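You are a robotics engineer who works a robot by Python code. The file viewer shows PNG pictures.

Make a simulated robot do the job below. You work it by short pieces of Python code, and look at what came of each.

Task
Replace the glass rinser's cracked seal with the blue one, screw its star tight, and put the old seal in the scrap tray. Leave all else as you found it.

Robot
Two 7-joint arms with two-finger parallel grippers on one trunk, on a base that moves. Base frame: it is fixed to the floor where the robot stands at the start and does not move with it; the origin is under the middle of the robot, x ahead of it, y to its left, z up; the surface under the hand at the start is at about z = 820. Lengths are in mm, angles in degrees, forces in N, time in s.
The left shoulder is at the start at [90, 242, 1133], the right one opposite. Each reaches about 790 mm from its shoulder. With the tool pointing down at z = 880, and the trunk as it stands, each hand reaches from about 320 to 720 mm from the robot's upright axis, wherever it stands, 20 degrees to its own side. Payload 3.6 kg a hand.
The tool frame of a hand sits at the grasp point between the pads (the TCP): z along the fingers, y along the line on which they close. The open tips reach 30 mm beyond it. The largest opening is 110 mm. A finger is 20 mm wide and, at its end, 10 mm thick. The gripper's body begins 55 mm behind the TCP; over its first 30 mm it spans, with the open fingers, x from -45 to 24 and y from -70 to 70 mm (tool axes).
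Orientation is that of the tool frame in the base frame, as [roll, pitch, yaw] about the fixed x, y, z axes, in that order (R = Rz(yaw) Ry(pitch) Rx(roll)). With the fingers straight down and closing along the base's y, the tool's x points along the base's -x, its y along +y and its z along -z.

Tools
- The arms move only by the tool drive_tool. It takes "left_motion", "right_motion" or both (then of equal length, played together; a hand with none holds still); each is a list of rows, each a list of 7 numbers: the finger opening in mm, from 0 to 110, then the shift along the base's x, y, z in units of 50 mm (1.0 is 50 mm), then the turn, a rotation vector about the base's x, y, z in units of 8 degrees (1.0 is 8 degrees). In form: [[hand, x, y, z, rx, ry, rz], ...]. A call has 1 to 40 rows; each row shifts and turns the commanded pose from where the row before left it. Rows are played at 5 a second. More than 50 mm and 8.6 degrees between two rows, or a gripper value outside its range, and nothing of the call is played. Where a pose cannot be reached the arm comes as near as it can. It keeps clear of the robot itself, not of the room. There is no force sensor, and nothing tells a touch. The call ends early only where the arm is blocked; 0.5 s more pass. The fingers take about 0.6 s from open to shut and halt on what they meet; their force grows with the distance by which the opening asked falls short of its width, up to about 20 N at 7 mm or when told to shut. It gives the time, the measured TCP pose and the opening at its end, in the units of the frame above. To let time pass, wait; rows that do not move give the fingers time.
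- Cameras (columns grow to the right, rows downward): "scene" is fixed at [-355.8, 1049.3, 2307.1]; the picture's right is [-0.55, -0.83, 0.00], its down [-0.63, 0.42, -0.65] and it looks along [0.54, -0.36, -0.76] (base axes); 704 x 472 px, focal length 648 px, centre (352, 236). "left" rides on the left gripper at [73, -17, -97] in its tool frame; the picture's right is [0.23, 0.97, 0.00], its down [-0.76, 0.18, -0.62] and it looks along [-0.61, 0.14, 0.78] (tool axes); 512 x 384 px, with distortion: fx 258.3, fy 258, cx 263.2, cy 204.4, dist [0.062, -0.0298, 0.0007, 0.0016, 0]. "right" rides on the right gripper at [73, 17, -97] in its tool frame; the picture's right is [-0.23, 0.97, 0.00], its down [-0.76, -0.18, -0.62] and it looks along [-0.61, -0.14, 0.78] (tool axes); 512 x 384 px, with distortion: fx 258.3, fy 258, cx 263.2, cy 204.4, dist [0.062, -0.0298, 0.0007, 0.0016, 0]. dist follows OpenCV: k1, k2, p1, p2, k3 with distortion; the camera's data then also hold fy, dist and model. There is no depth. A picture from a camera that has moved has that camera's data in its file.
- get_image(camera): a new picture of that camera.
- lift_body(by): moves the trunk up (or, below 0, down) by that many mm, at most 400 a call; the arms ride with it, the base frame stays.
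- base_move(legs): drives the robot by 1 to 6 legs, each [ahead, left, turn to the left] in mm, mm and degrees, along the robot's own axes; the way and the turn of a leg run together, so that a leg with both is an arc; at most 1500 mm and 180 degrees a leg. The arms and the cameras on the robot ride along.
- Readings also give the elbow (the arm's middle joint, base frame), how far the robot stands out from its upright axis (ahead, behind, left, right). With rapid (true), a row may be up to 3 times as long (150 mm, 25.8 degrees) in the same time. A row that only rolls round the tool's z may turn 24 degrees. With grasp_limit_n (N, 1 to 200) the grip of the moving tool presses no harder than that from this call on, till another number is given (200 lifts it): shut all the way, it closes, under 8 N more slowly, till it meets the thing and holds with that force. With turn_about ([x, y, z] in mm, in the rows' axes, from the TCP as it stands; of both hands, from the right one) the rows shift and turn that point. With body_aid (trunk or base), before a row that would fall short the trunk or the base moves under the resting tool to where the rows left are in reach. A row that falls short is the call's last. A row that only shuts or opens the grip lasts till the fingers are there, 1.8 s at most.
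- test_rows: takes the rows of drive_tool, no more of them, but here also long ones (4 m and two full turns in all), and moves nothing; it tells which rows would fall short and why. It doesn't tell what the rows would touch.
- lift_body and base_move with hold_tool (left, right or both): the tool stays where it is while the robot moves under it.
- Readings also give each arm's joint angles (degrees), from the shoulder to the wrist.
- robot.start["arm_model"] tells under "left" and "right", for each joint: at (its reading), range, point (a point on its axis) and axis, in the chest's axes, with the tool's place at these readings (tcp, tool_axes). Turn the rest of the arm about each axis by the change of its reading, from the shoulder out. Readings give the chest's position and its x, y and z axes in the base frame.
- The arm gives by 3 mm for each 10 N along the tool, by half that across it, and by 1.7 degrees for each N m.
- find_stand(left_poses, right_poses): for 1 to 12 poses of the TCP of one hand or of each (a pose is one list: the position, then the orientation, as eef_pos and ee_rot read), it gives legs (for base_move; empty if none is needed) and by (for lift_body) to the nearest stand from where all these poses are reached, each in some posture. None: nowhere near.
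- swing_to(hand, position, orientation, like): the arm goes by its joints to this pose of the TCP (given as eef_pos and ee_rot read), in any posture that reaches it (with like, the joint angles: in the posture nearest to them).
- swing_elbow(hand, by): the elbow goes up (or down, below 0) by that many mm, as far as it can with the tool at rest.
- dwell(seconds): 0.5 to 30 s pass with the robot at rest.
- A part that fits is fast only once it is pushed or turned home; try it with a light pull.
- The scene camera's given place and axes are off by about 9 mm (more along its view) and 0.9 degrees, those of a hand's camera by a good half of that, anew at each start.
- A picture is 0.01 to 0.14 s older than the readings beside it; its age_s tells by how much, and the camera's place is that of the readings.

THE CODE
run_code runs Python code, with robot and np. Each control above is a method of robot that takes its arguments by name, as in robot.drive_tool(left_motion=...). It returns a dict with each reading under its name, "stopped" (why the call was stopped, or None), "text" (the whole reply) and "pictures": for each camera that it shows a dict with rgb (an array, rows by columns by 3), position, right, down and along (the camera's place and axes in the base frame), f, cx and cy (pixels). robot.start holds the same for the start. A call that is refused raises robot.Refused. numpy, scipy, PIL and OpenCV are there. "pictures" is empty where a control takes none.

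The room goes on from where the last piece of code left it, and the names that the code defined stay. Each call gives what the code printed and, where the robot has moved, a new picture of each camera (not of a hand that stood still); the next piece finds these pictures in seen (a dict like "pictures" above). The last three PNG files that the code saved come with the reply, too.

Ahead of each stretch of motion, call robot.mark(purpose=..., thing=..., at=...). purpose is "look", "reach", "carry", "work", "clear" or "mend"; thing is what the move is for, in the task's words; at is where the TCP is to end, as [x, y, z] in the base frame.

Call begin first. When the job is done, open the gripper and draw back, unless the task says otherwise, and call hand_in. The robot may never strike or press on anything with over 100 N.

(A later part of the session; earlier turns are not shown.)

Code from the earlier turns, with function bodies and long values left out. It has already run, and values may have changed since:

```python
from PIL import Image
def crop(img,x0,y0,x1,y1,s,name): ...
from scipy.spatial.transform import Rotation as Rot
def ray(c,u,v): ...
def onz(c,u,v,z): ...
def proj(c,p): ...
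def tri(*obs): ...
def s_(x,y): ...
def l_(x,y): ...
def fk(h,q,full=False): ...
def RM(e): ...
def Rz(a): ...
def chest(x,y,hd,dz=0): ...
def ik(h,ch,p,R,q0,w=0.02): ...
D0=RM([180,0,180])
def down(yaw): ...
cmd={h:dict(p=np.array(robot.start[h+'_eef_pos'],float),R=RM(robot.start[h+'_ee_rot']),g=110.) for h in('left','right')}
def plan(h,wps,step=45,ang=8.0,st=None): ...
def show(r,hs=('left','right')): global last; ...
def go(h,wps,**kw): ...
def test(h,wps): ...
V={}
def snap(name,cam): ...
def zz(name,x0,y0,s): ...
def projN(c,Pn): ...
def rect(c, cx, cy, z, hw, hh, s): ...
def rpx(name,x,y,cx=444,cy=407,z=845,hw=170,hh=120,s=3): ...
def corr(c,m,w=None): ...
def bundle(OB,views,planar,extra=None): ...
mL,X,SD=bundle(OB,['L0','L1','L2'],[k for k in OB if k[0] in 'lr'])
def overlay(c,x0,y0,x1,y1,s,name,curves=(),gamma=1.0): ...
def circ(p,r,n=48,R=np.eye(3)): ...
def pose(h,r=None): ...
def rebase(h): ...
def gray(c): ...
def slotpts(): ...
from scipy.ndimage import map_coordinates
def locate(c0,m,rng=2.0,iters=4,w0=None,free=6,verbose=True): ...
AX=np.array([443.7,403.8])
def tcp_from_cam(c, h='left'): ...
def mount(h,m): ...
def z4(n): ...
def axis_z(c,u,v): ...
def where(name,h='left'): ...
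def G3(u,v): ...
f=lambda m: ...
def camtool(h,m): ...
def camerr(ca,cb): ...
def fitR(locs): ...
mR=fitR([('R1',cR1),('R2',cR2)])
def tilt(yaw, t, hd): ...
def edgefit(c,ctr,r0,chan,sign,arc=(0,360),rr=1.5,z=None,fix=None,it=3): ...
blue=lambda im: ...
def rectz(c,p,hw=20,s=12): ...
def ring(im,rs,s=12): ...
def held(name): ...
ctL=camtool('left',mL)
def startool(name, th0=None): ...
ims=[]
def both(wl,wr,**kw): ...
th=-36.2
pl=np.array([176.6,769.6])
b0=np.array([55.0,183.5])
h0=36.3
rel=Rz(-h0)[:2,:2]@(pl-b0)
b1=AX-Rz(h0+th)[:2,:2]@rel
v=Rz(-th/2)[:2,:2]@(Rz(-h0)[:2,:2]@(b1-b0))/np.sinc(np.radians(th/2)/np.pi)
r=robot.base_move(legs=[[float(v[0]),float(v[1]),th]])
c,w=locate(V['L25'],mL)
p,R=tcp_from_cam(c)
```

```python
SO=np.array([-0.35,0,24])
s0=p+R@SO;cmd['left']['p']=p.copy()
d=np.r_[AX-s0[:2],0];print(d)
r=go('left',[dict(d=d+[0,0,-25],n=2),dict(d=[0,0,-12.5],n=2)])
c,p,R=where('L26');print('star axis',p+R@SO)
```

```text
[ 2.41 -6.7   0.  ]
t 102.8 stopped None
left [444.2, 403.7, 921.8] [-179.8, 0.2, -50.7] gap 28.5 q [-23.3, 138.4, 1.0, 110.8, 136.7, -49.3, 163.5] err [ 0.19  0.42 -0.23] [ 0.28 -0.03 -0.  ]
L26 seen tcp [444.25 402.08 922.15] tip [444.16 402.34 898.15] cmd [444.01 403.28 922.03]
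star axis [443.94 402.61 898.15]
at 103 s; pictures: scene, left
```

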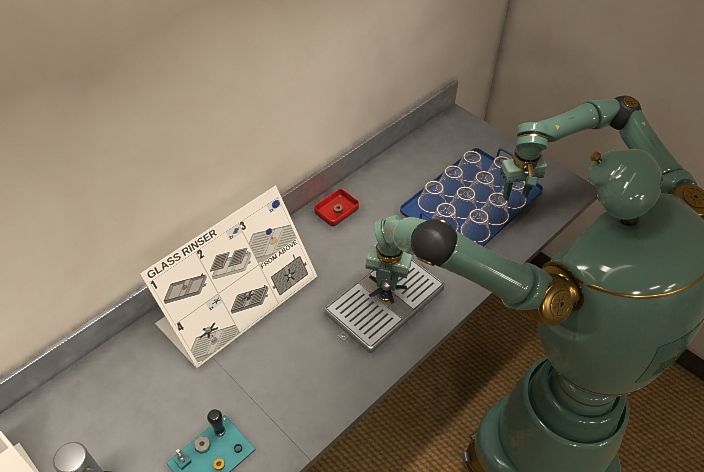

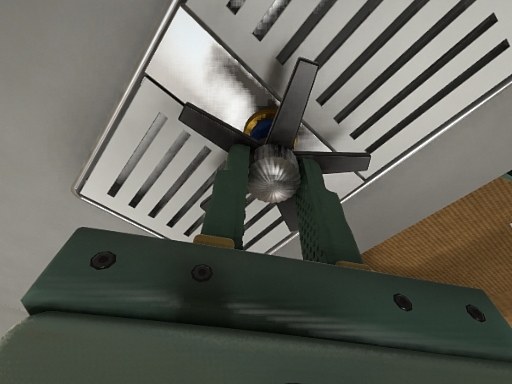

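```python
r=go('left',[dict(d=[-0.25,1.3,-3],n=1)])
c,p,R=where('L27');e=(p+R@SO)[:2]-AX;print('star axis err',e)
if np.linalg.norm(e)<0.9:
    r=go('left',[dict(d=[-e[0]*.7,-e[1]*.7,-7.0],n=4)])
    c,p,R=where('L28');print('star axis',p+R@SO)
crop(c['rgb'],150,40,390,260,4,'a.png')
```

```text
t 103.4 stopped None
left [443.0, 404.5, 918.5] [-179.9, 0.2, -50.6] gap 28.5 q [-23.7, 138.1, 0.8, 110.7, 136.3, -49.0, 163.3] err [-0.76 -0.08 -0.53] [0.22 0.05 0.1 ]
L27 seen tcp [443.48 404.49 919.2 ] tip [443.4 404.7 895.2] cmd [443.76 404.58 919.03]
star axis err [-0.52  1.17]
at 103 s; pictures: scene, left, a.png
```

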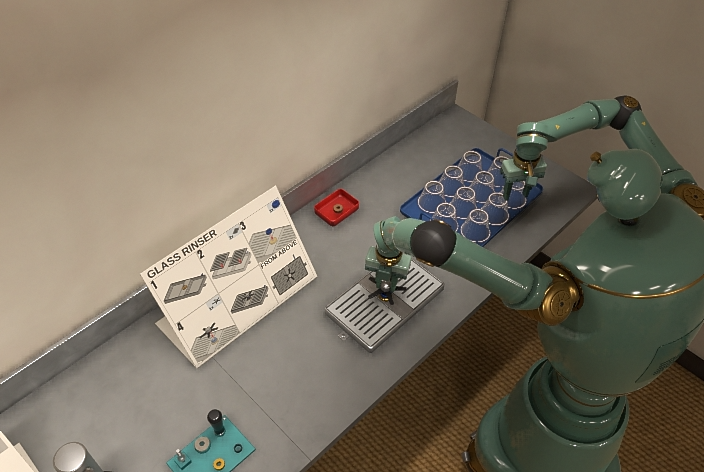

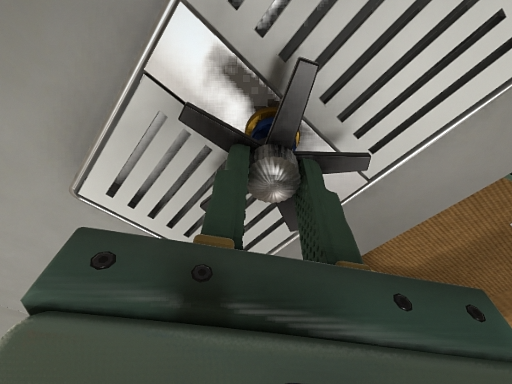

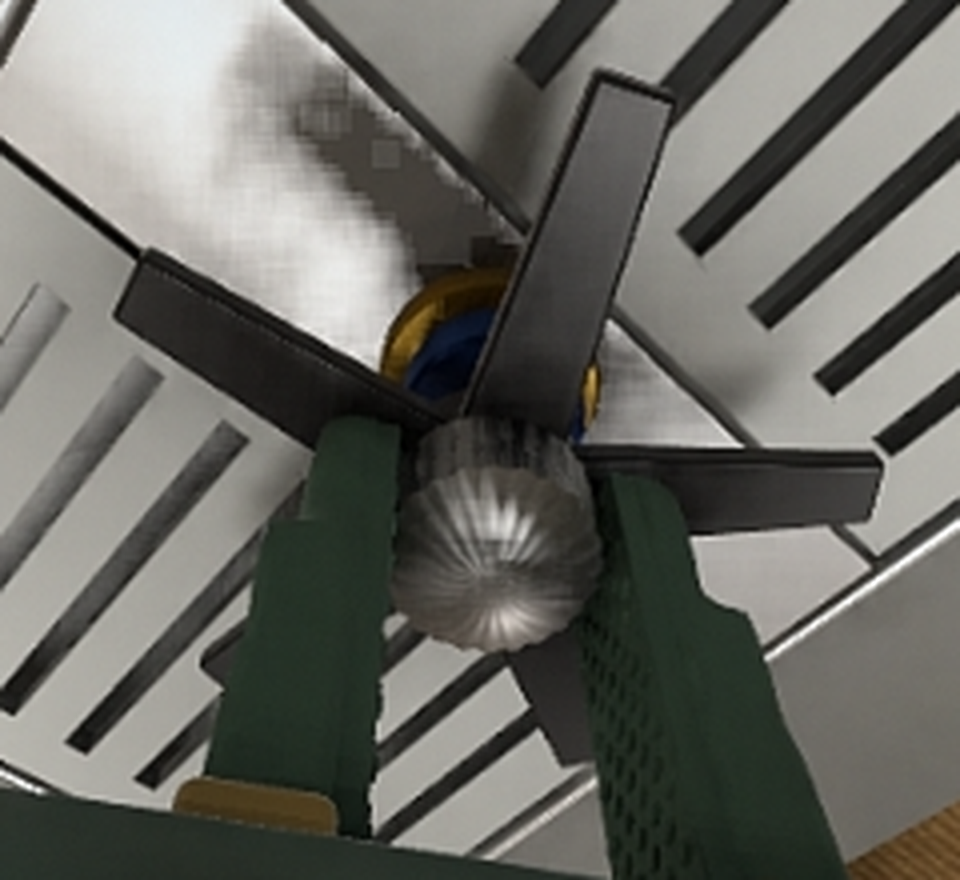

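```python
r=go('left',[dict(d=[0.3,-0.75,-2],n=1),dict(d=[0,0,-5],n=3)])
c,p,R=where('L28');print('star axis',p+R@SO,Rot.from_matrix(R).as_euler('xyz',degrees=True))
crop(c['rgb'],150,40,390,260,4,'a.png')
```

```text
t 104.4 stopped None
left [443.7, 402.6, 913.7] [-179.8, 0.0, -50.7] gap 28.5 q [-24.8, 138.1, 1.1, 110.4, 135.8, -48.2, 163.2] err [-0.36 -1.23  1.67] [ 0.13 -0.15 -0.  ]
L28 seen tcp [444.1  403.14 914.44] tip [444.07 403.29 890.44] cmd [444.06 403.83 912.03]
star axis [443.84 403.56 890.44] [-179.83    0.33  -50.65]
at 104 s; pictures: scene, left, a.png
```

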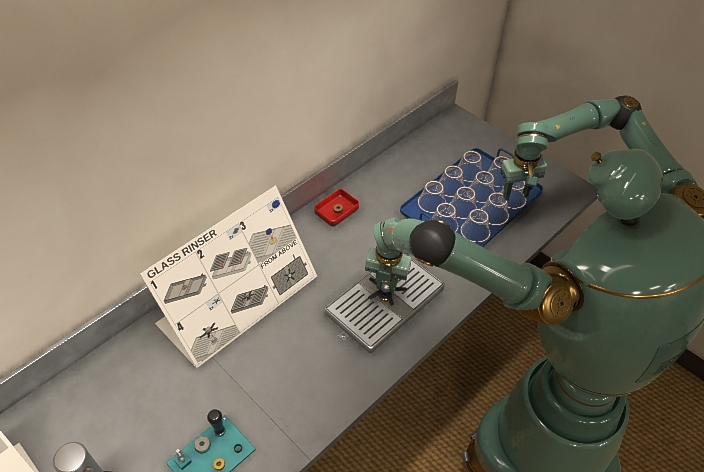

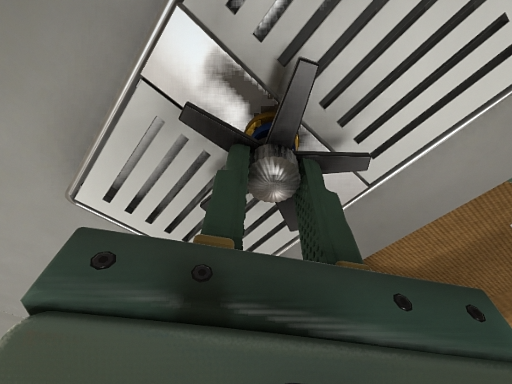

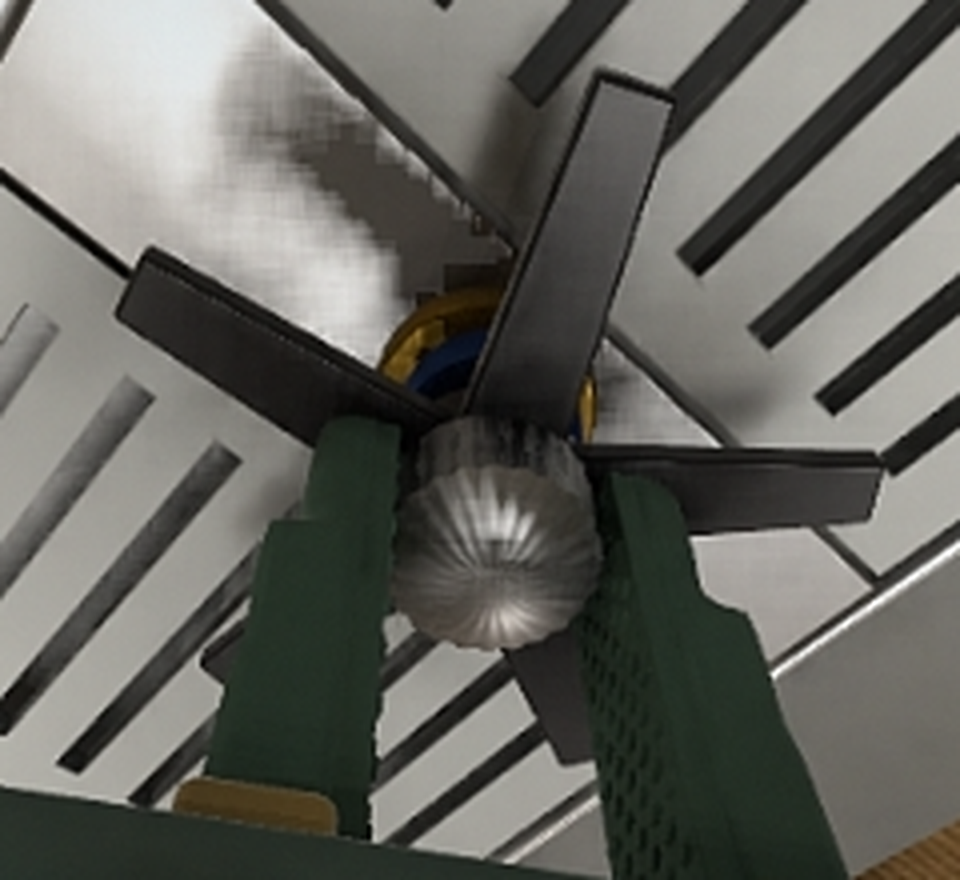

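```python
robot.mark(purpose='work',thing="screw the rinser's star tight",at=[443.7,403.8,909])
wp=[dict(spin=-96,d=[0,0,-1.2]),dict(spin=-248,ang=14)]
test('left',wp)
r=go('left',wp)
c,p,R=where('L29');print('star axis',p+R@SO,Rot.from_matrix(R).as_euler('xyz',degrees=True))
print([l for l in r['text'].split('\n') if 'allow' in l])
print('knob',axis_z(c,*z4('L29')(493,558)[1:]))
crop(c['rgb'],150,40,390,260,4,'a.png')
```

```text
30 every row is in reach
t 110.7 stopped None
left [444.0, 403.7, 911.8] [-179.9, 0.0, -34.6] gap 28.5 q [-50.4, 108.4, 48.6, 110.1, 119.3, -88.1, -154.7] err [-0.06 -0.13  0.97] [ 0.08 -0.06  0.1 ]
L29 seen tcp [444.34 403.15 912.65] tip [444.18 403.34 888.65] cmd [444.06 403.83 910.83]
star axis [443.89 403.54 888.65] [-179.86    0.58  -34.55]
["left joints allow a turn about the tool's z of: [20.0, -360.0]"]
knob [443.59 403.45 891.97]
at 111 s; pictures: scene, left, a.png
```

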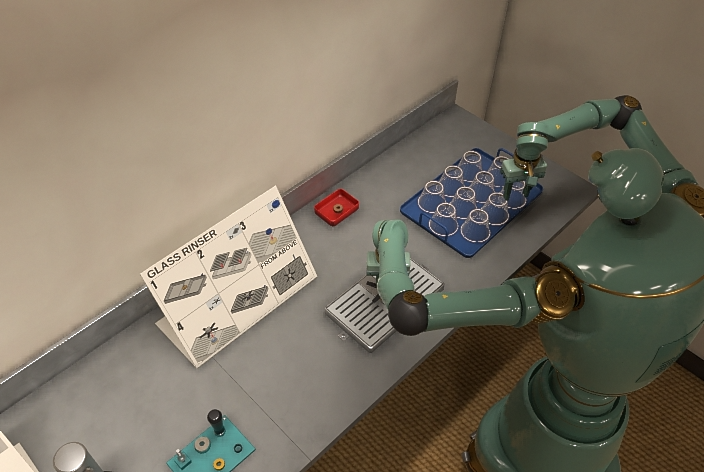

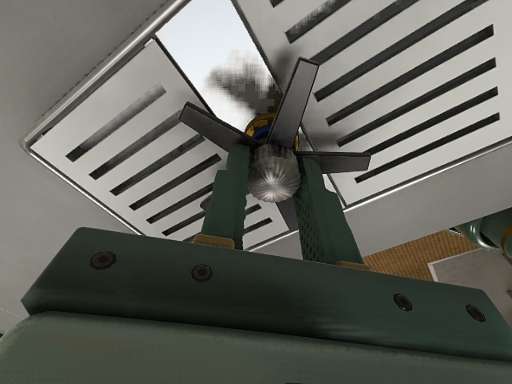

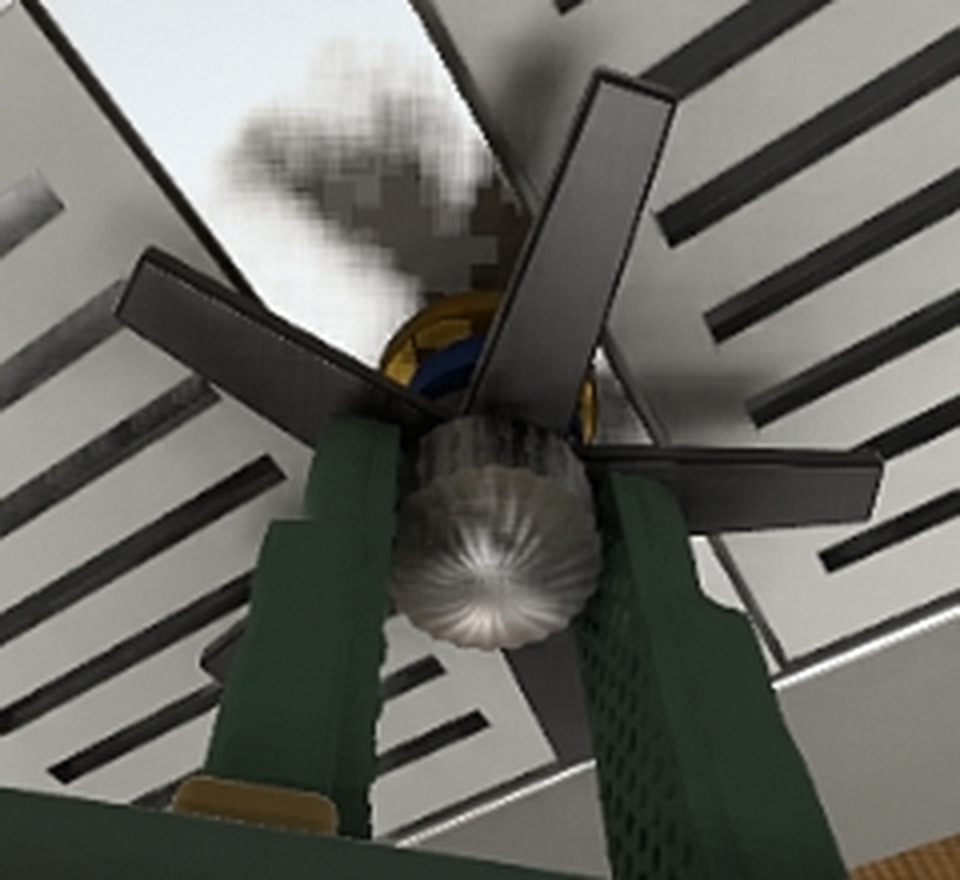

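```python
r=go('left',[dict(d=[0,0,1.8],g=44,gnow=True),dict(),dict(spin=348,ang=23.5)])
c,p,R=where('L30');print('tip err',(p+R@[0,0,24])[:2]-AX)
crop(c['rgb'],150,40,390,260,4,'a.png')
```

```text
t 114.6 stopped None
left [442.7, 403.0, 912.3] [-179.9, 0.2, -46.3] gap 44.5 q [-25.3, 139.1, 0.4, 110.3, 136.4, -47.0, 166.7] err [-1.36 -0.83 -0.33] [0.21 0.07 0.4 ]
L30 seen tcp [443.47 404.57 913.19] tip [443.39 404.78 889.19] cmd [444.06 403.83 912.63]
tip err [-0.31  0.98]
at 115 s; pictures: scene, left, a.png
```

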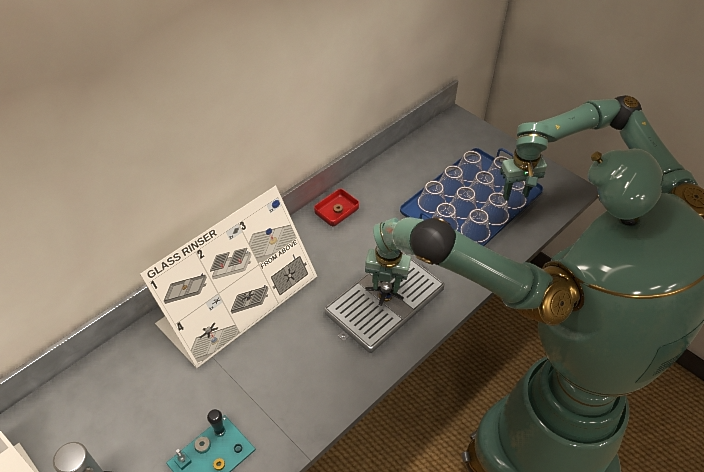

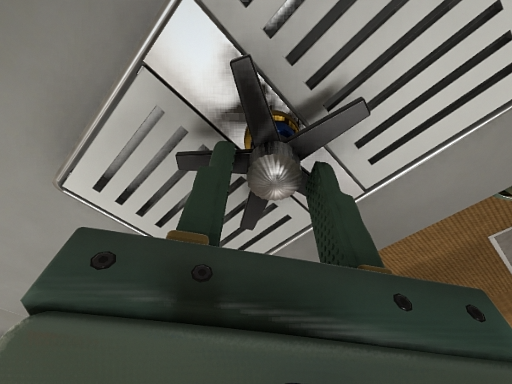

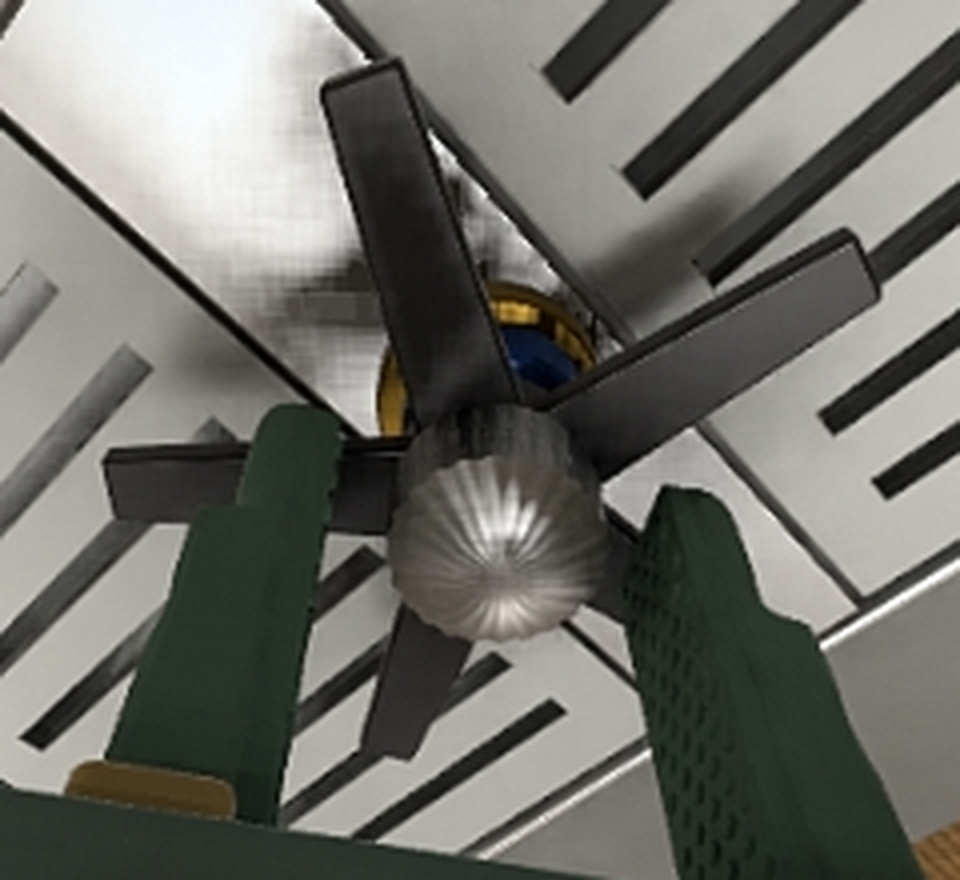

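```python
def knobz(name,c):
    # knob centre from its outline, searched about the axis
    best=None
    G=gray(c)
    return None
def stroke(name,d0=[0,0,0]):
    r=go('left',[dict(d=d0,g=0,gnow=True),dict(),dict(spin=-8,d=[0,0,-1.7]),dict(spin=-340,ang=14.2)])
    c,p,R=where(name);return r,c,p,R
def rewind(name):
    r=go('left',[dict(d=[0,0,0.3],g=44,gnow=True),dict(),dict(spin=348,ang=23.5)])
    c,p,R=where(name);e=(p+R@[0,0,24])[:2]-AX;print('tip err',e);return c,p,e
z0=p[2]
r,c,p,R=stroke('L31',[0.2,-0.5,0]);print('sank',z0-p[2])
crop(c['rgb'],150,40,390,260,4,'a.png')
assert r['stopped'] is None and 0.6<z0-p[2]<2.6
c,p,e=rewind('L32');z0=p[2]
assert np.linalg.norm(e)<2
r,c,p,R=stroke('L33',[-e[0]/2,-e[1]/2,0]);print('sank',z0-p[2])
crop(V['L32']['rgb'],150,40,390,260,4,'b.png');crop(c['rgb'],150,40,390,260,4,'c.png')
```

```text
t 120.8 stopped None
left [443.2, 403.6, 911.5] [-179.9, 0.3, -34.8] gap 28.6 q [-50.6, 108.1, 49.4, 110.3, 119.6, -89.1, -154.4] err [-1.06  0.27  0.57] [ 0.25  0.19 -0.1 ]
L31 seen tcp [443.8  403.52 911.68] tip [443.54 403.77 887.68] cmd [444.26 403.33 910.93]
sank 1.5142847556613788
t 124.9 stopped None
left [443.6, 404.1, 910.0] [-179.6, 0.1, -46.5] gap 43.6 q [-25.1, 141.7, -1.5, 110.6, 138.8, -44.2, 163.7] err [-0.66  0.77 -1.23] [ 0.35 -0.22  0.2 ]
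L32 seen tcp [444.34 402.87 911.83] tip [444.33 403.16 887.83] cmd [444.26 403.33 911.23]
tip err [ 0.63 -0.64]
t 130.9 stopped None
left [443.4, 402.9, 910.8] [-179.7, 0.3, -35.0] gap 28.4 q [-47.3, 108.4, 46.5, 110.9, 119.9, -88.6, -154.6] err [-0.54 -0.75  1.27] [ 0.42  0.07 -0.3 ]
L33 seen tcp [444.53 402.99 910.17] tip [444.31 403.29 886.18] cmd [443.94 403.65 909.53]
sank 1.6569174209927269
at 131 s; pictures: scene, left, a.png, b.png, c.png
```

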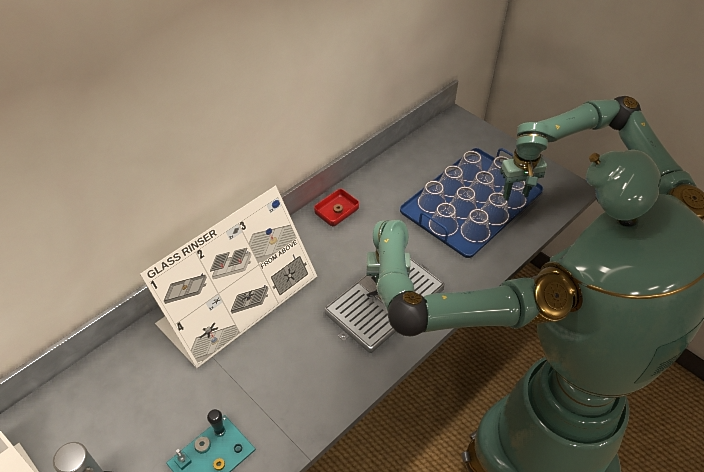

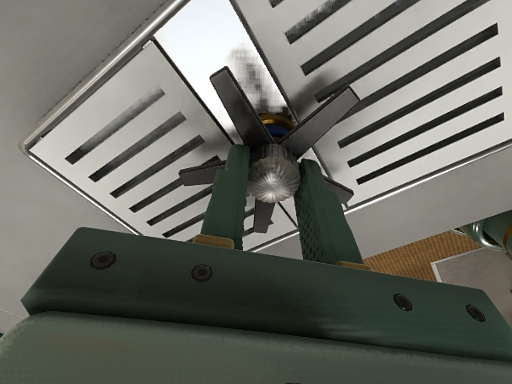

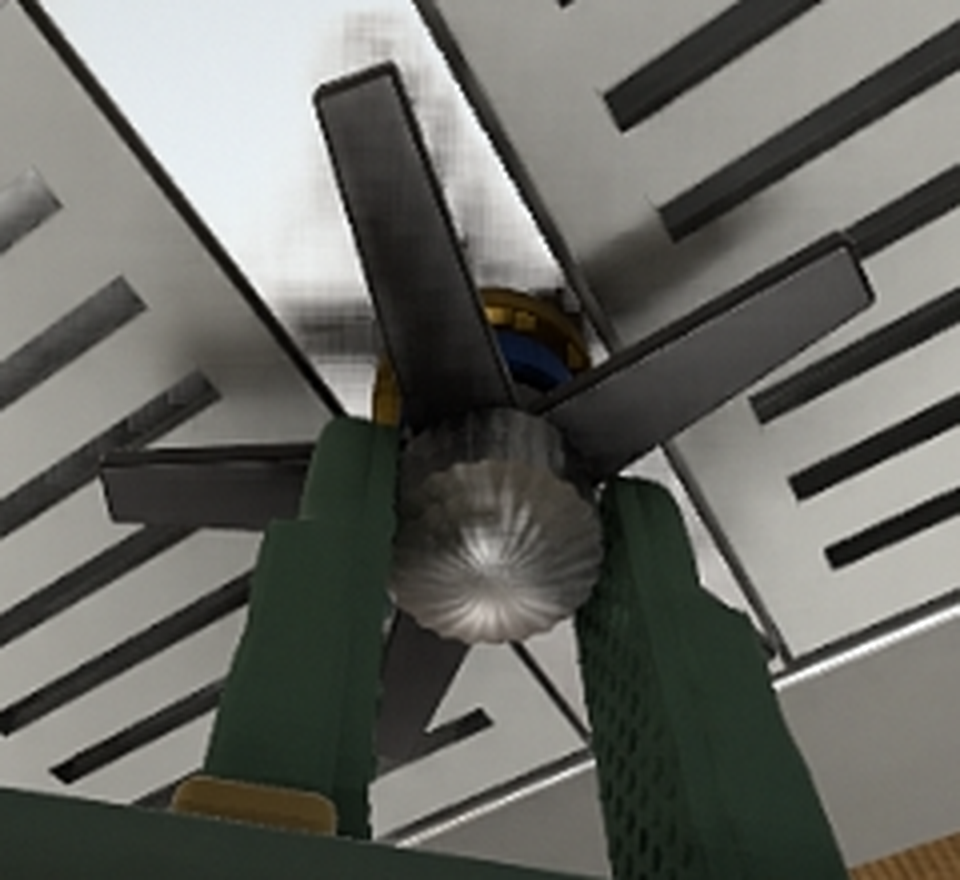

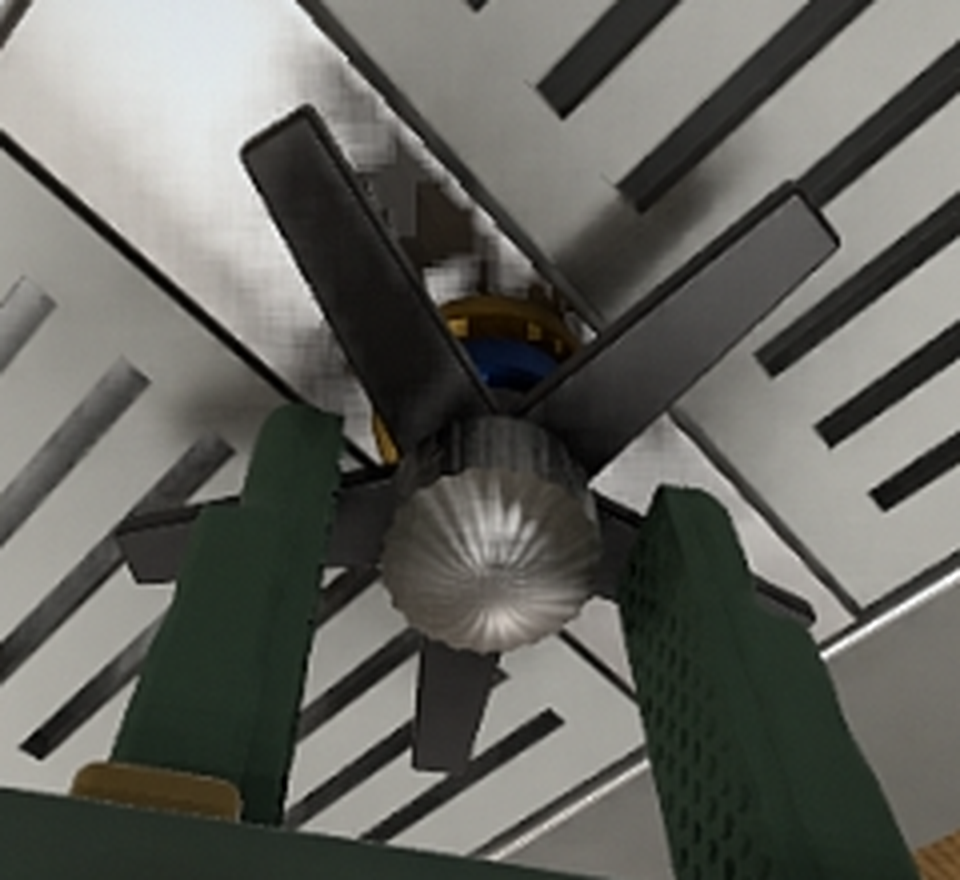

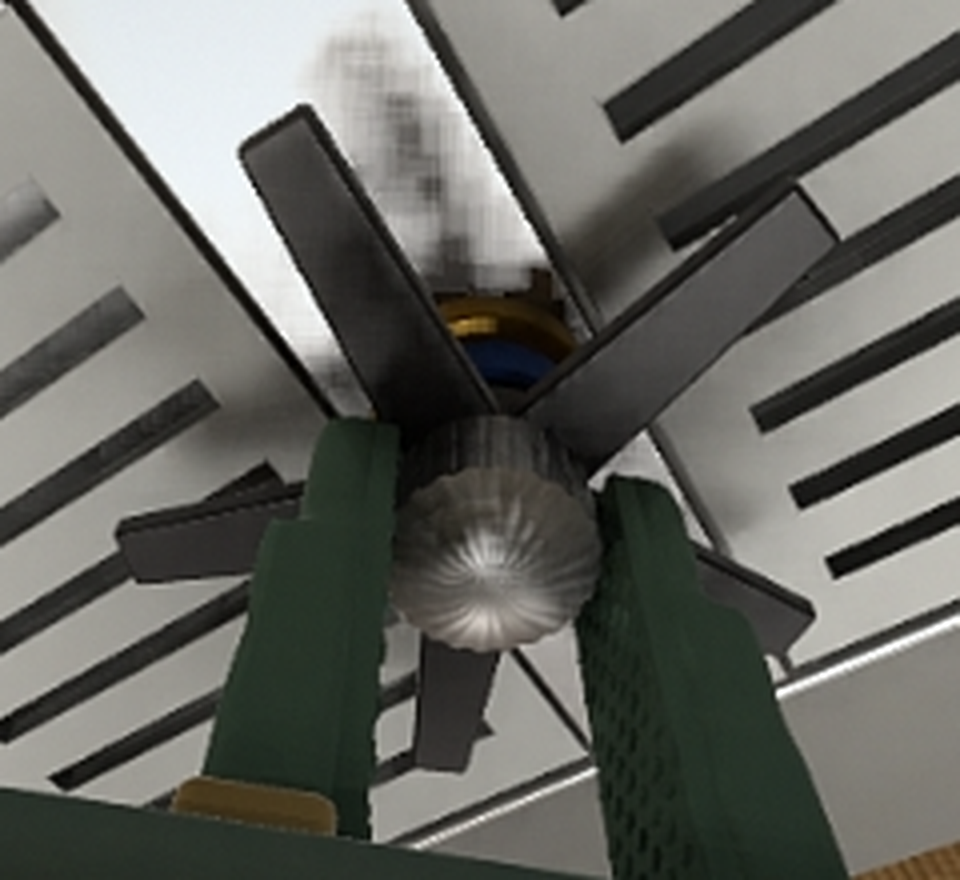

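```python
def starang(name):
    c=dict(ctL);c['rgb']=V[name]['rgb'];G=gray(c)
    a=np.arange(-60,60,.25);out=[]
    for t_ in a:
        rr=np.linspace(32,50,10);P_=np.stack([rr*np.cos(np.radians(t_)),rr*np.sin(np.radians(t_)),rr*0+35],1);uv=projN(c,P_);out.append(map_coordinates(G,[uv[:,1],uv[:,0]],order=1))
    o=np.array(out);v=np.percentile(o,90,axis=1);k=np.convolve(v,np.ones(52)/52,'same');k[:30]=k[-30:]=999
    return a[k.argmin()]
c,p,e=rewind('L34');z0=p[2]
assert np.linalg.norm(e)<2
r=go('left',[dict(d=[-e[0]/2,-e[1]/2,0],g=0,gnow=True),dict(),dict(spin=-8,d=[0,0,-1.5]),dict(spin=-228,ang=14.3),dict(spin=-112)])
c,p,R=where('L35');print('sank',z0-p[2],'angles',starang('L32'),starang('L33'),starang('L34'),starang('L35'))
crop(V['L34']['rgb'],150,40,390,260,4,'a.png');crop(c['rgb'],150,40,390,260,4,'b.png')
```

```text
t 135.0 stopped None
left [443.9, 404.3, 909.6] [-179.9, 0.4, -46.7] gap 43.8 q [-23.9, 139.7, -0.4, 111.0, 137.3, -46.8, 165.7] err [-0.04  0.65 -0.23] [ 0.36  0.2  -0.  ]
L34 seen tcp [443.24 403.15 911.07] tip [443.12 403.38 887.07] cmd [443.94 403.65 909.83]
tip err [-0.58 -0.42]
t 142.2 stopped None
left [442.2, 403.0, 909.0] [-179.8, 0.4, -34.9] gap 29.0 q [-47.2, 107.8, 47.3, 111.2, 120.4, -89.7, -154.0] err [-2.03 -0.86  0.67] [ 0.39  0.21 -0.2 ]
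L35 seen tcp [443.76 403.55 909.92] tip [443.52 403.82 885.92] cmd [444.23 403.86 908.33]
sank 1.1557102071988083 angles -41.0 -41.25 -21.5 50.5
at 142 s; pictures: scene, a.png, b.png
```

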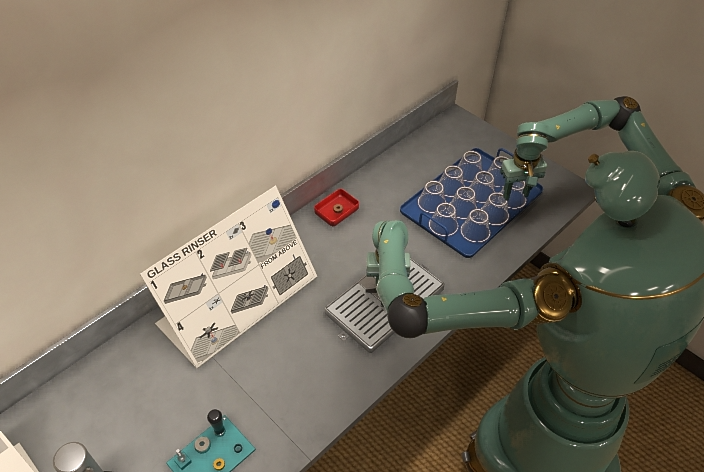

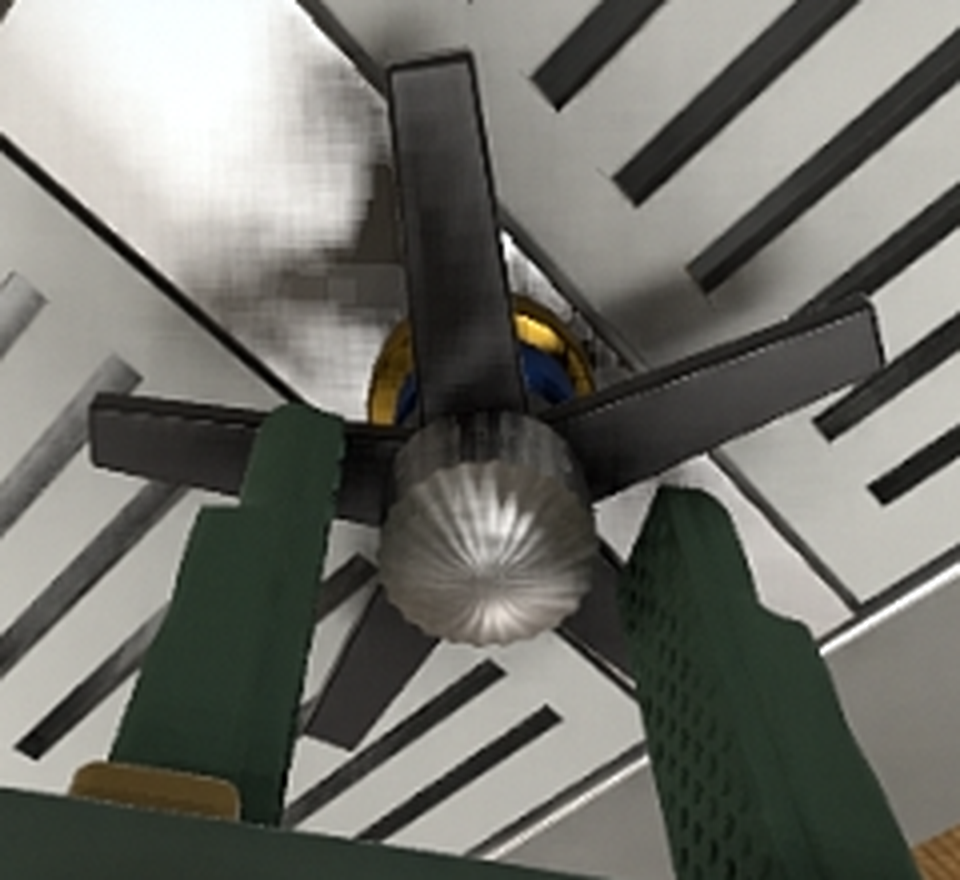

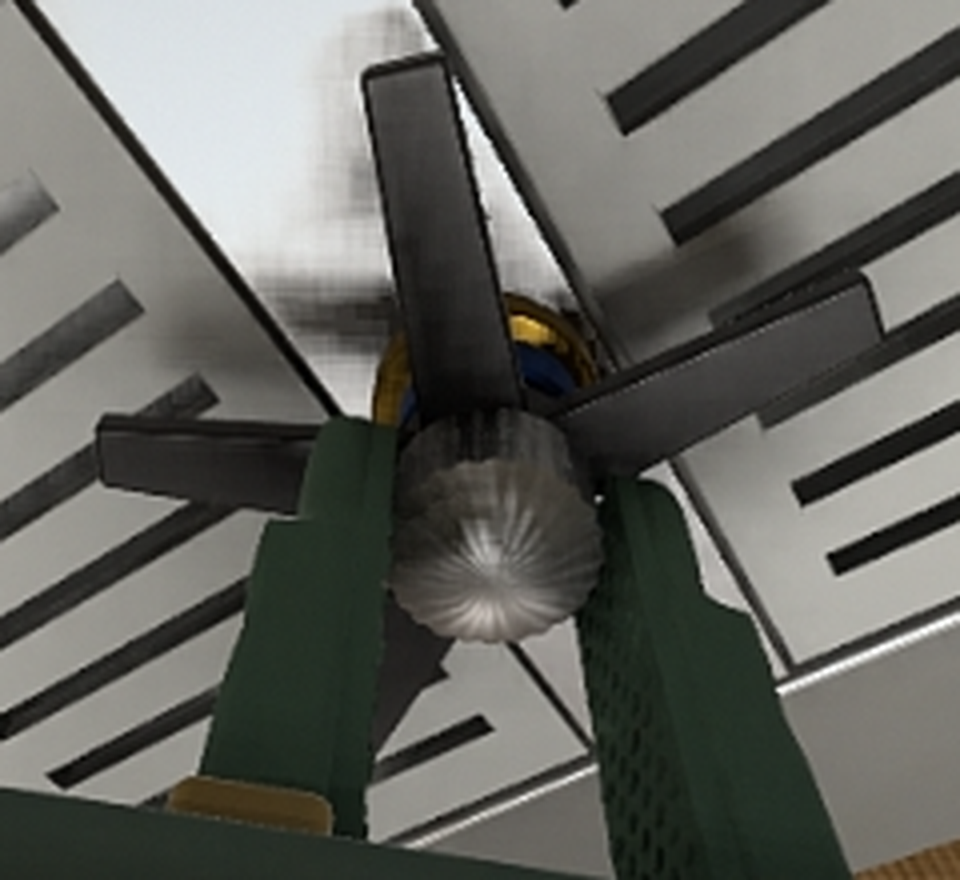

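```python
print('knob z',axis_z(c,*z4('L35')(495,552)[1:]))
r=go('left',[dict(g=44,gnow=True)])
print(r['left_finger_gap'])
if r['left_finger_gap']<40: r=go('left',[dict(n=2)])
r=go('left',[dict(spin=230,ang=23)])
c,p,R=where('L36');e=(p+R@[0,0,24])[:2]-AX;print('tip err',e,'angle',starang('L36'))
crop(c['rgb'],150,40,390,260,4,'a.png')
```

```text
knob z [443.57 403.39 888.95]
t 142.7 stopped None
left [442.6, 404.6, 908.9] [-179.8, 0.4, -34.7] gap 43.9 q [-47.3, 107.9, 47.3, 111.0, 120.5, -89.6, -154.1] err [-1.63  0.74  0.57] [ 0.39  0.22 -0.  ]
43.9
t 145.2 stopped None
left [443.4, 403.2, 909.5] [-179.9, -0.1, -164.5] gap 43.9 q [-26.9, 123.0, 14.7, 110.8, 125.2, -65.8, 63.6] err [-0.83 -0.66  1.17] [-0.12  0.07  0.2 ]
L36 seen tcp [442.86 403.78 910.13] tip [443.09 403.73 886.13] cmd [444.23 403.86 908.33]
tip err [-0.61 -0.07] angle 23.25
at 145 s; pictures: scene, left, a.png
```

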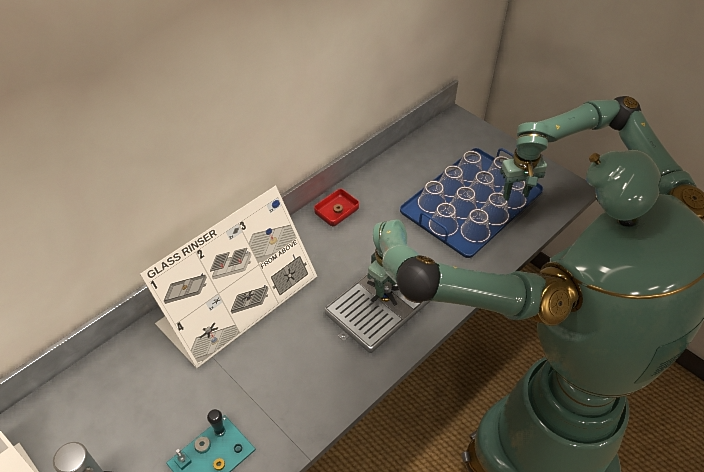

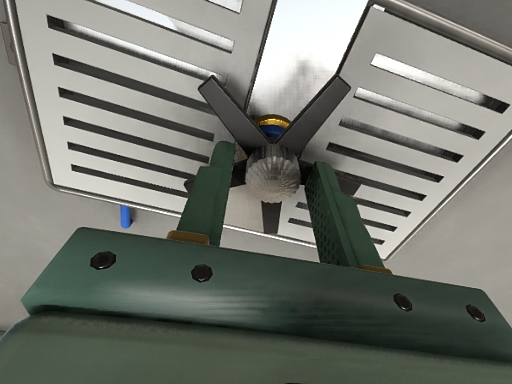

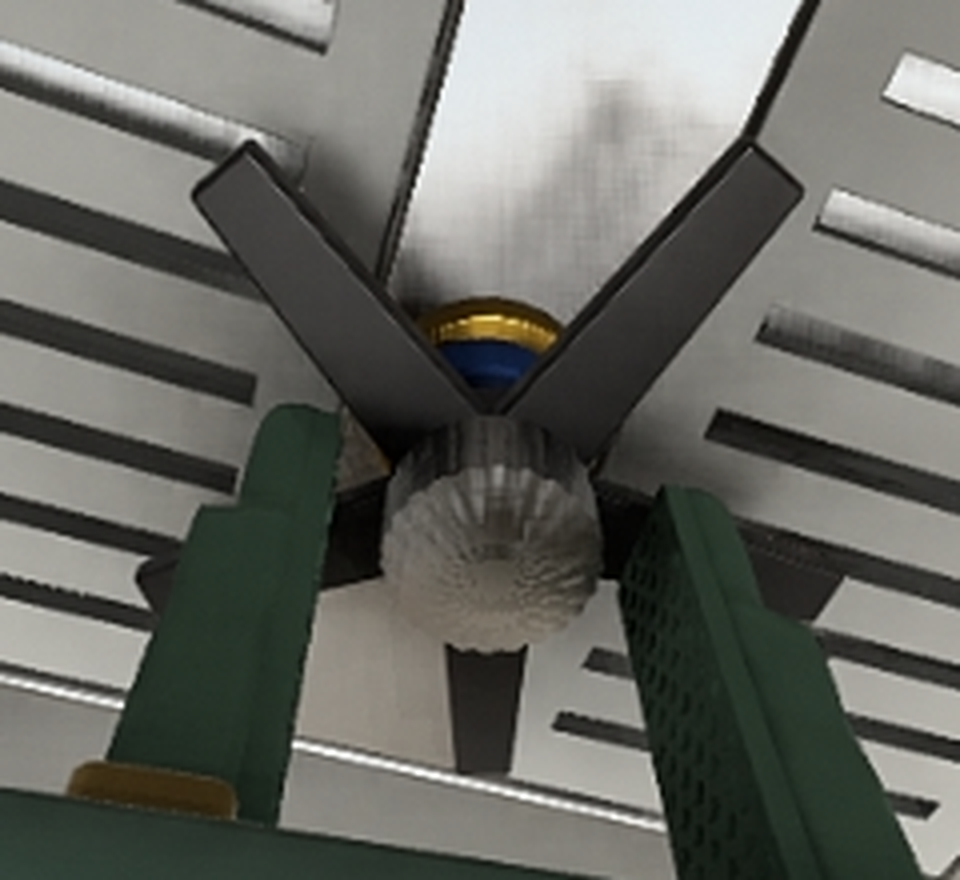

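```python
r=go('left',[dict(d=[0.3,0,0],g=0,gnow=True),dict()])
c,p,R=where('L37');a0_=starang('L37');print('angle',a0_,'knob z',axis_z(c,*z4('L37')(494,557)[1:]))
r=go('left',[dict(spin=-96,d=[0,0,-0.5])])
c,p,R=where('L38');print('angle',starang('L38'))
crop(V['L37']['rgb'],150,40,390,260,4,'a.png');crop(c['rgb'],150,40,390,260,4,'b.png')
```

```text
t 145.9 stopped stopped in row 1 (left hand): the arm was blocked; the commanded pose is now the measured one
left [443.6, 403.2, 909.4] [-179.9, 0.0, -164.5] gap 43.3 q [-27.0, 123.1, 14.8, 110.8, 125.2, -65.8, 63.7] err [-0.93 -0.66  1.07] [-0.1  -0.03  0.2 ]
L37 seen tcp [443.07 403.96 910.11] tip [443.27 403.96 886.11] cmd [444.53 403.86 908.33]
angle 23.0 knob z [443.39 404.28 889.68]
t 148.9 stopped None
left [443.5, 403.1, 909.2] [-179.9, 0.0, 99.1] gap 28.4 q [-36.8, 113.4, 31.1, 110.4, 121.2, -79.2, -25.3] err [-1.03 -0.76  1.37] [-0.02  0.1  -0.2 ]
L38 seen tcp [443.7  404.47 910.21] tip [443.66 404.31 886.21] cmd [444.53 403.86 907.83]
angle -49.0
at 149 s; pictures: scene, left, a.png, b.png
```

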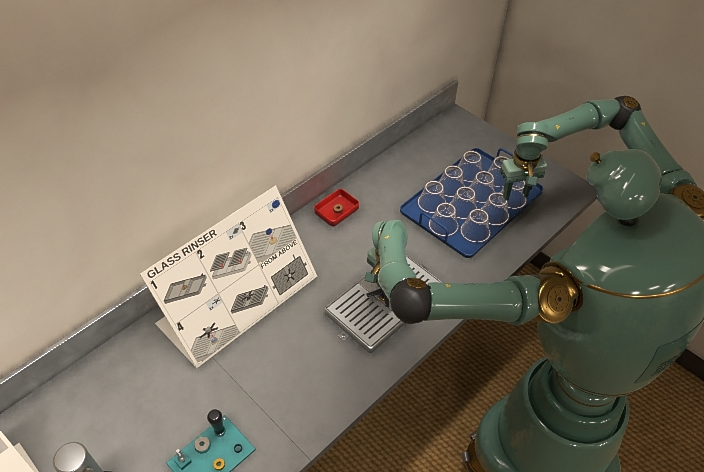

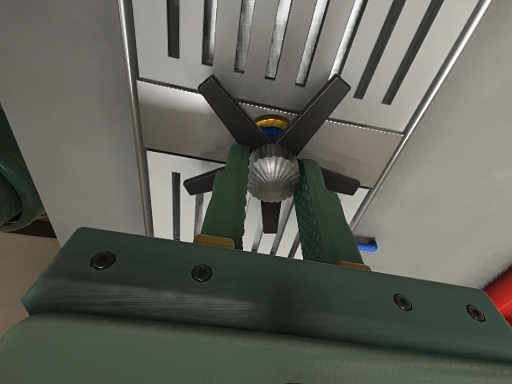

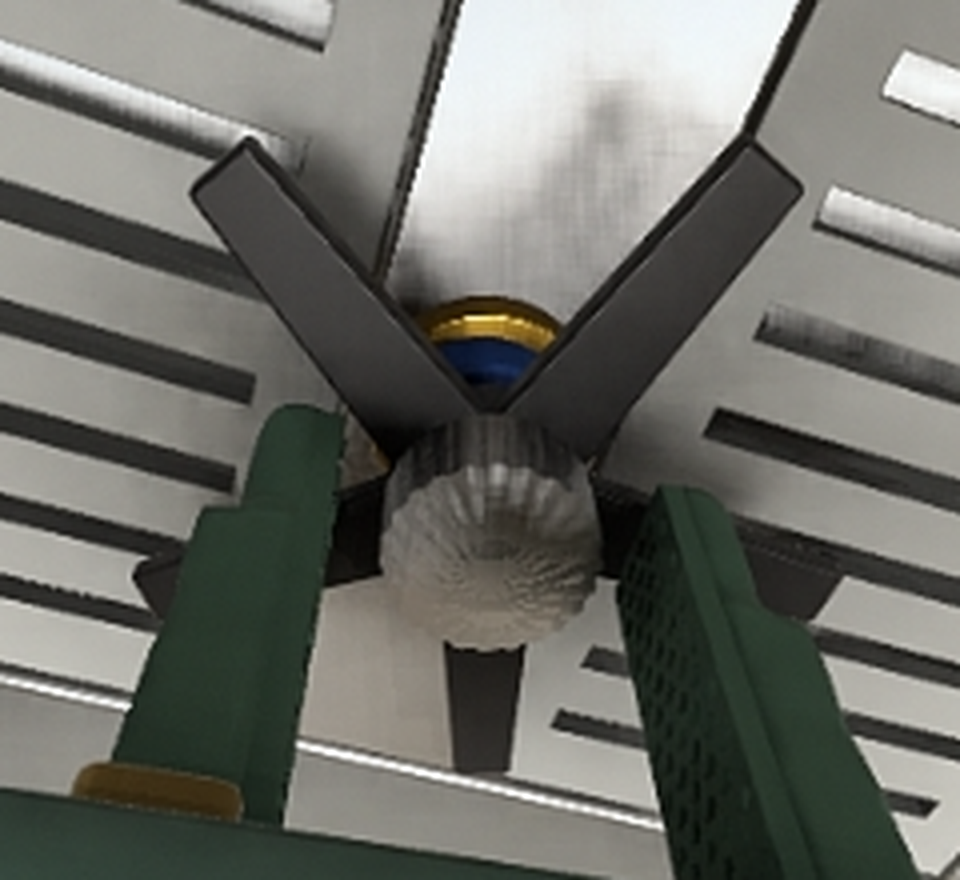

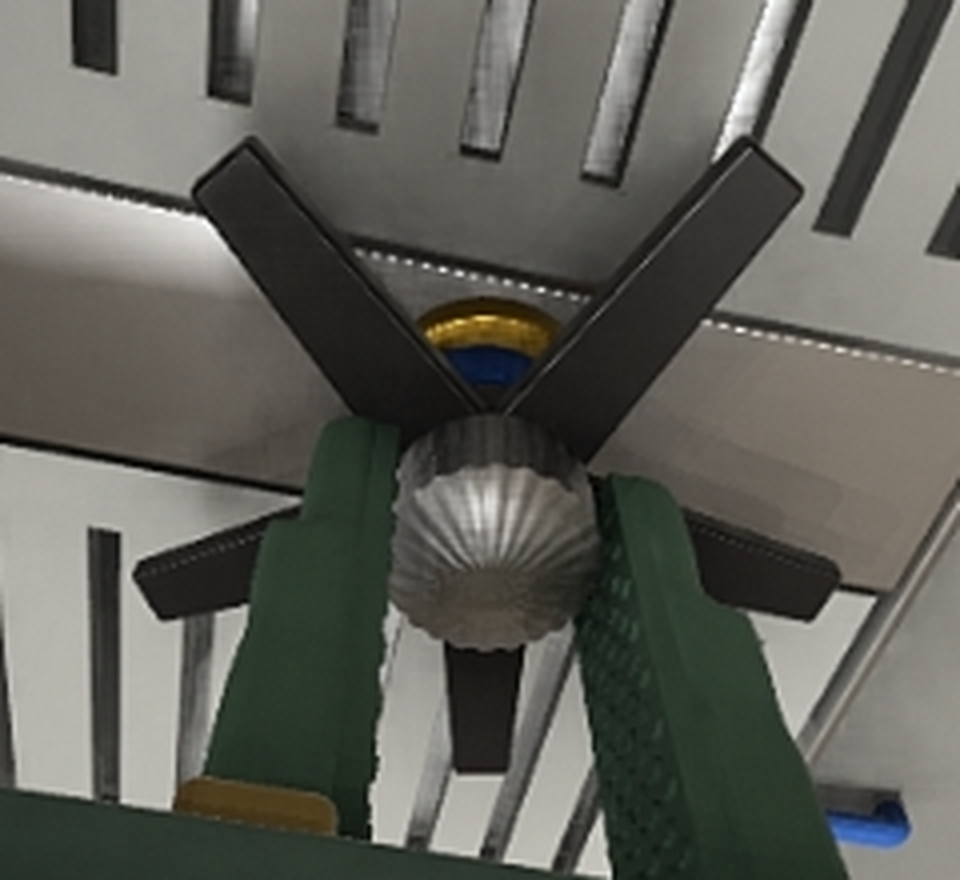

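```python
cmd['left']['p']=np.array([443.6,403.2,908.9])
r=go('left',[dict(spin=-64)])
c,p,R=where('L39');print('angle',starang('L39'))
crop(c['rgb'],150,40,390,260,4,'a.png')
```

```text
t 150.9 stopped None
left [443.4, 403.1, 909.0] [-179.9, 0.0, 35.4] gap 28.4 q [-42.0, 110.5, 39.0, 110.6, 120.4, -84.3, -86.5] err [-0.2 -0.1  0.1] [0.08 0.06 0.1 ]
L39 seen tcp [444.44 403.98 909.63] tip [444.21 403.95 885.63] cmd [443.6 403.2 908.9]
angle 23.0
at 151 s; pictures: scene, left, a.png
```

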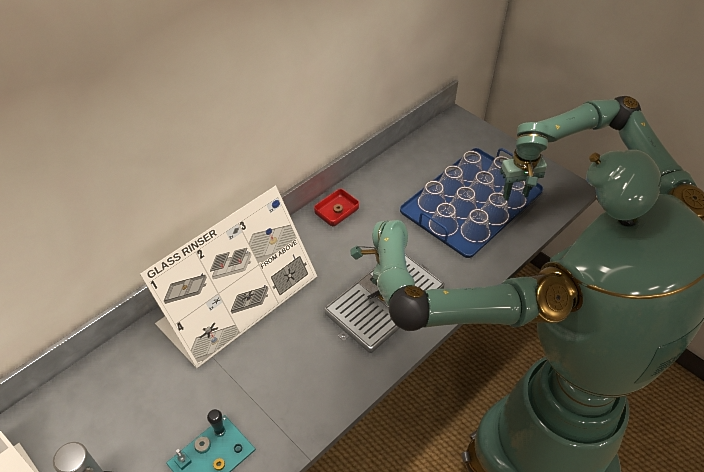

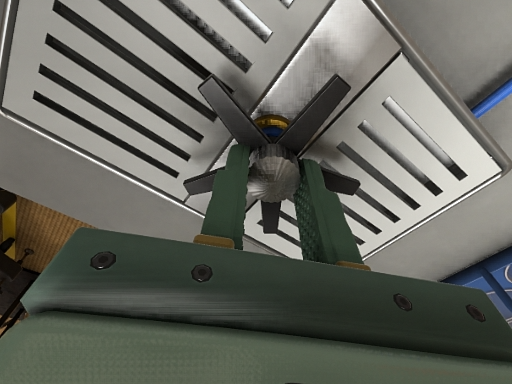

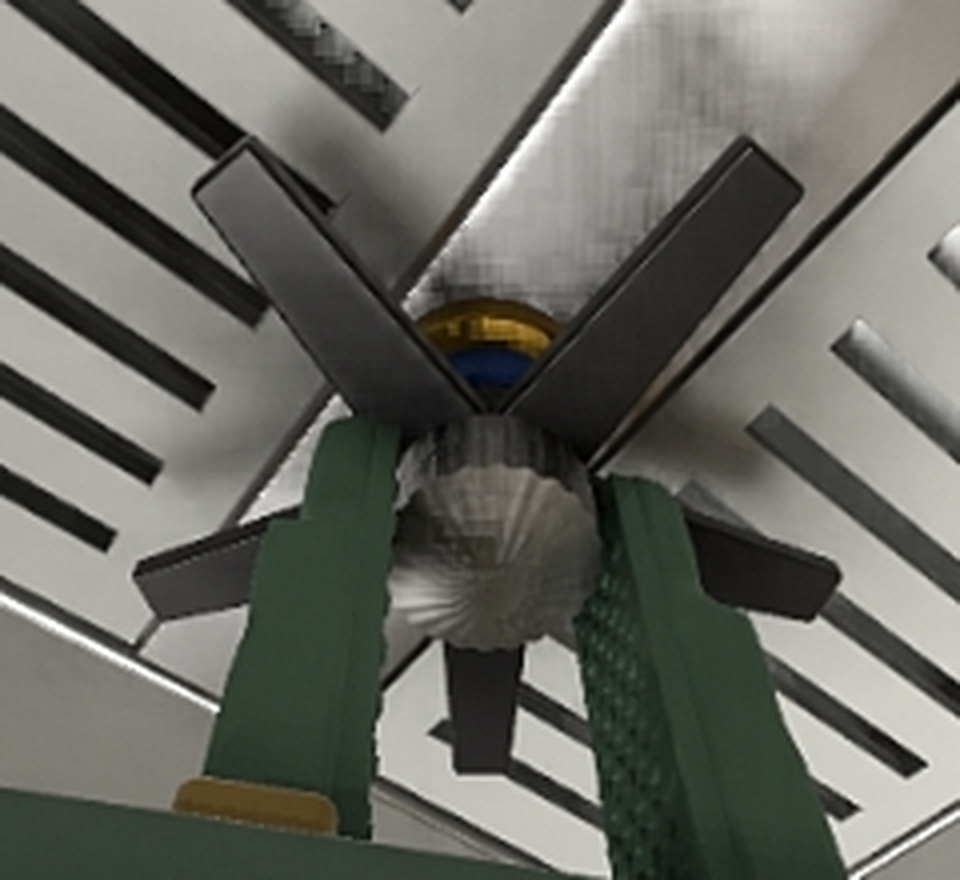

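```python
r=go('left',[dict(spin=-76,d=[0,0,-0.3])])
c,p,R=where('L40');print('angle',starang('L40'),'knob z',axis_z(c,*z4('L40')(494,557)[1:]))
print([l for l in r['text'].split('\n') if 'allow' in l])
crop(c['rgb'],150,40,390,260,4,'a.png')
```

```text
t 153.2 stopped None
left [444.4, 403.3, 907.2] [-179.9, 0.1, -40.6] gap 28.4 q [-46.3, 107.9, 46.4, 111.3, 120.4, -89.1, -160.1] err [ 0.8  0.1 -1.4] [0.14 0.01 0.1 ]
L40 seen tcp [444.18 403.27 909.52] tip [444.09 403.42 885.52] cmd [443.6 403.2 908.6]
angle -49.0 knob z [443.54 403.44 888.75]
["left joints allow a turn about the tool's z of: [10.0, -360.0]"]
at 153 s; pictures: scene, left, a.png
```

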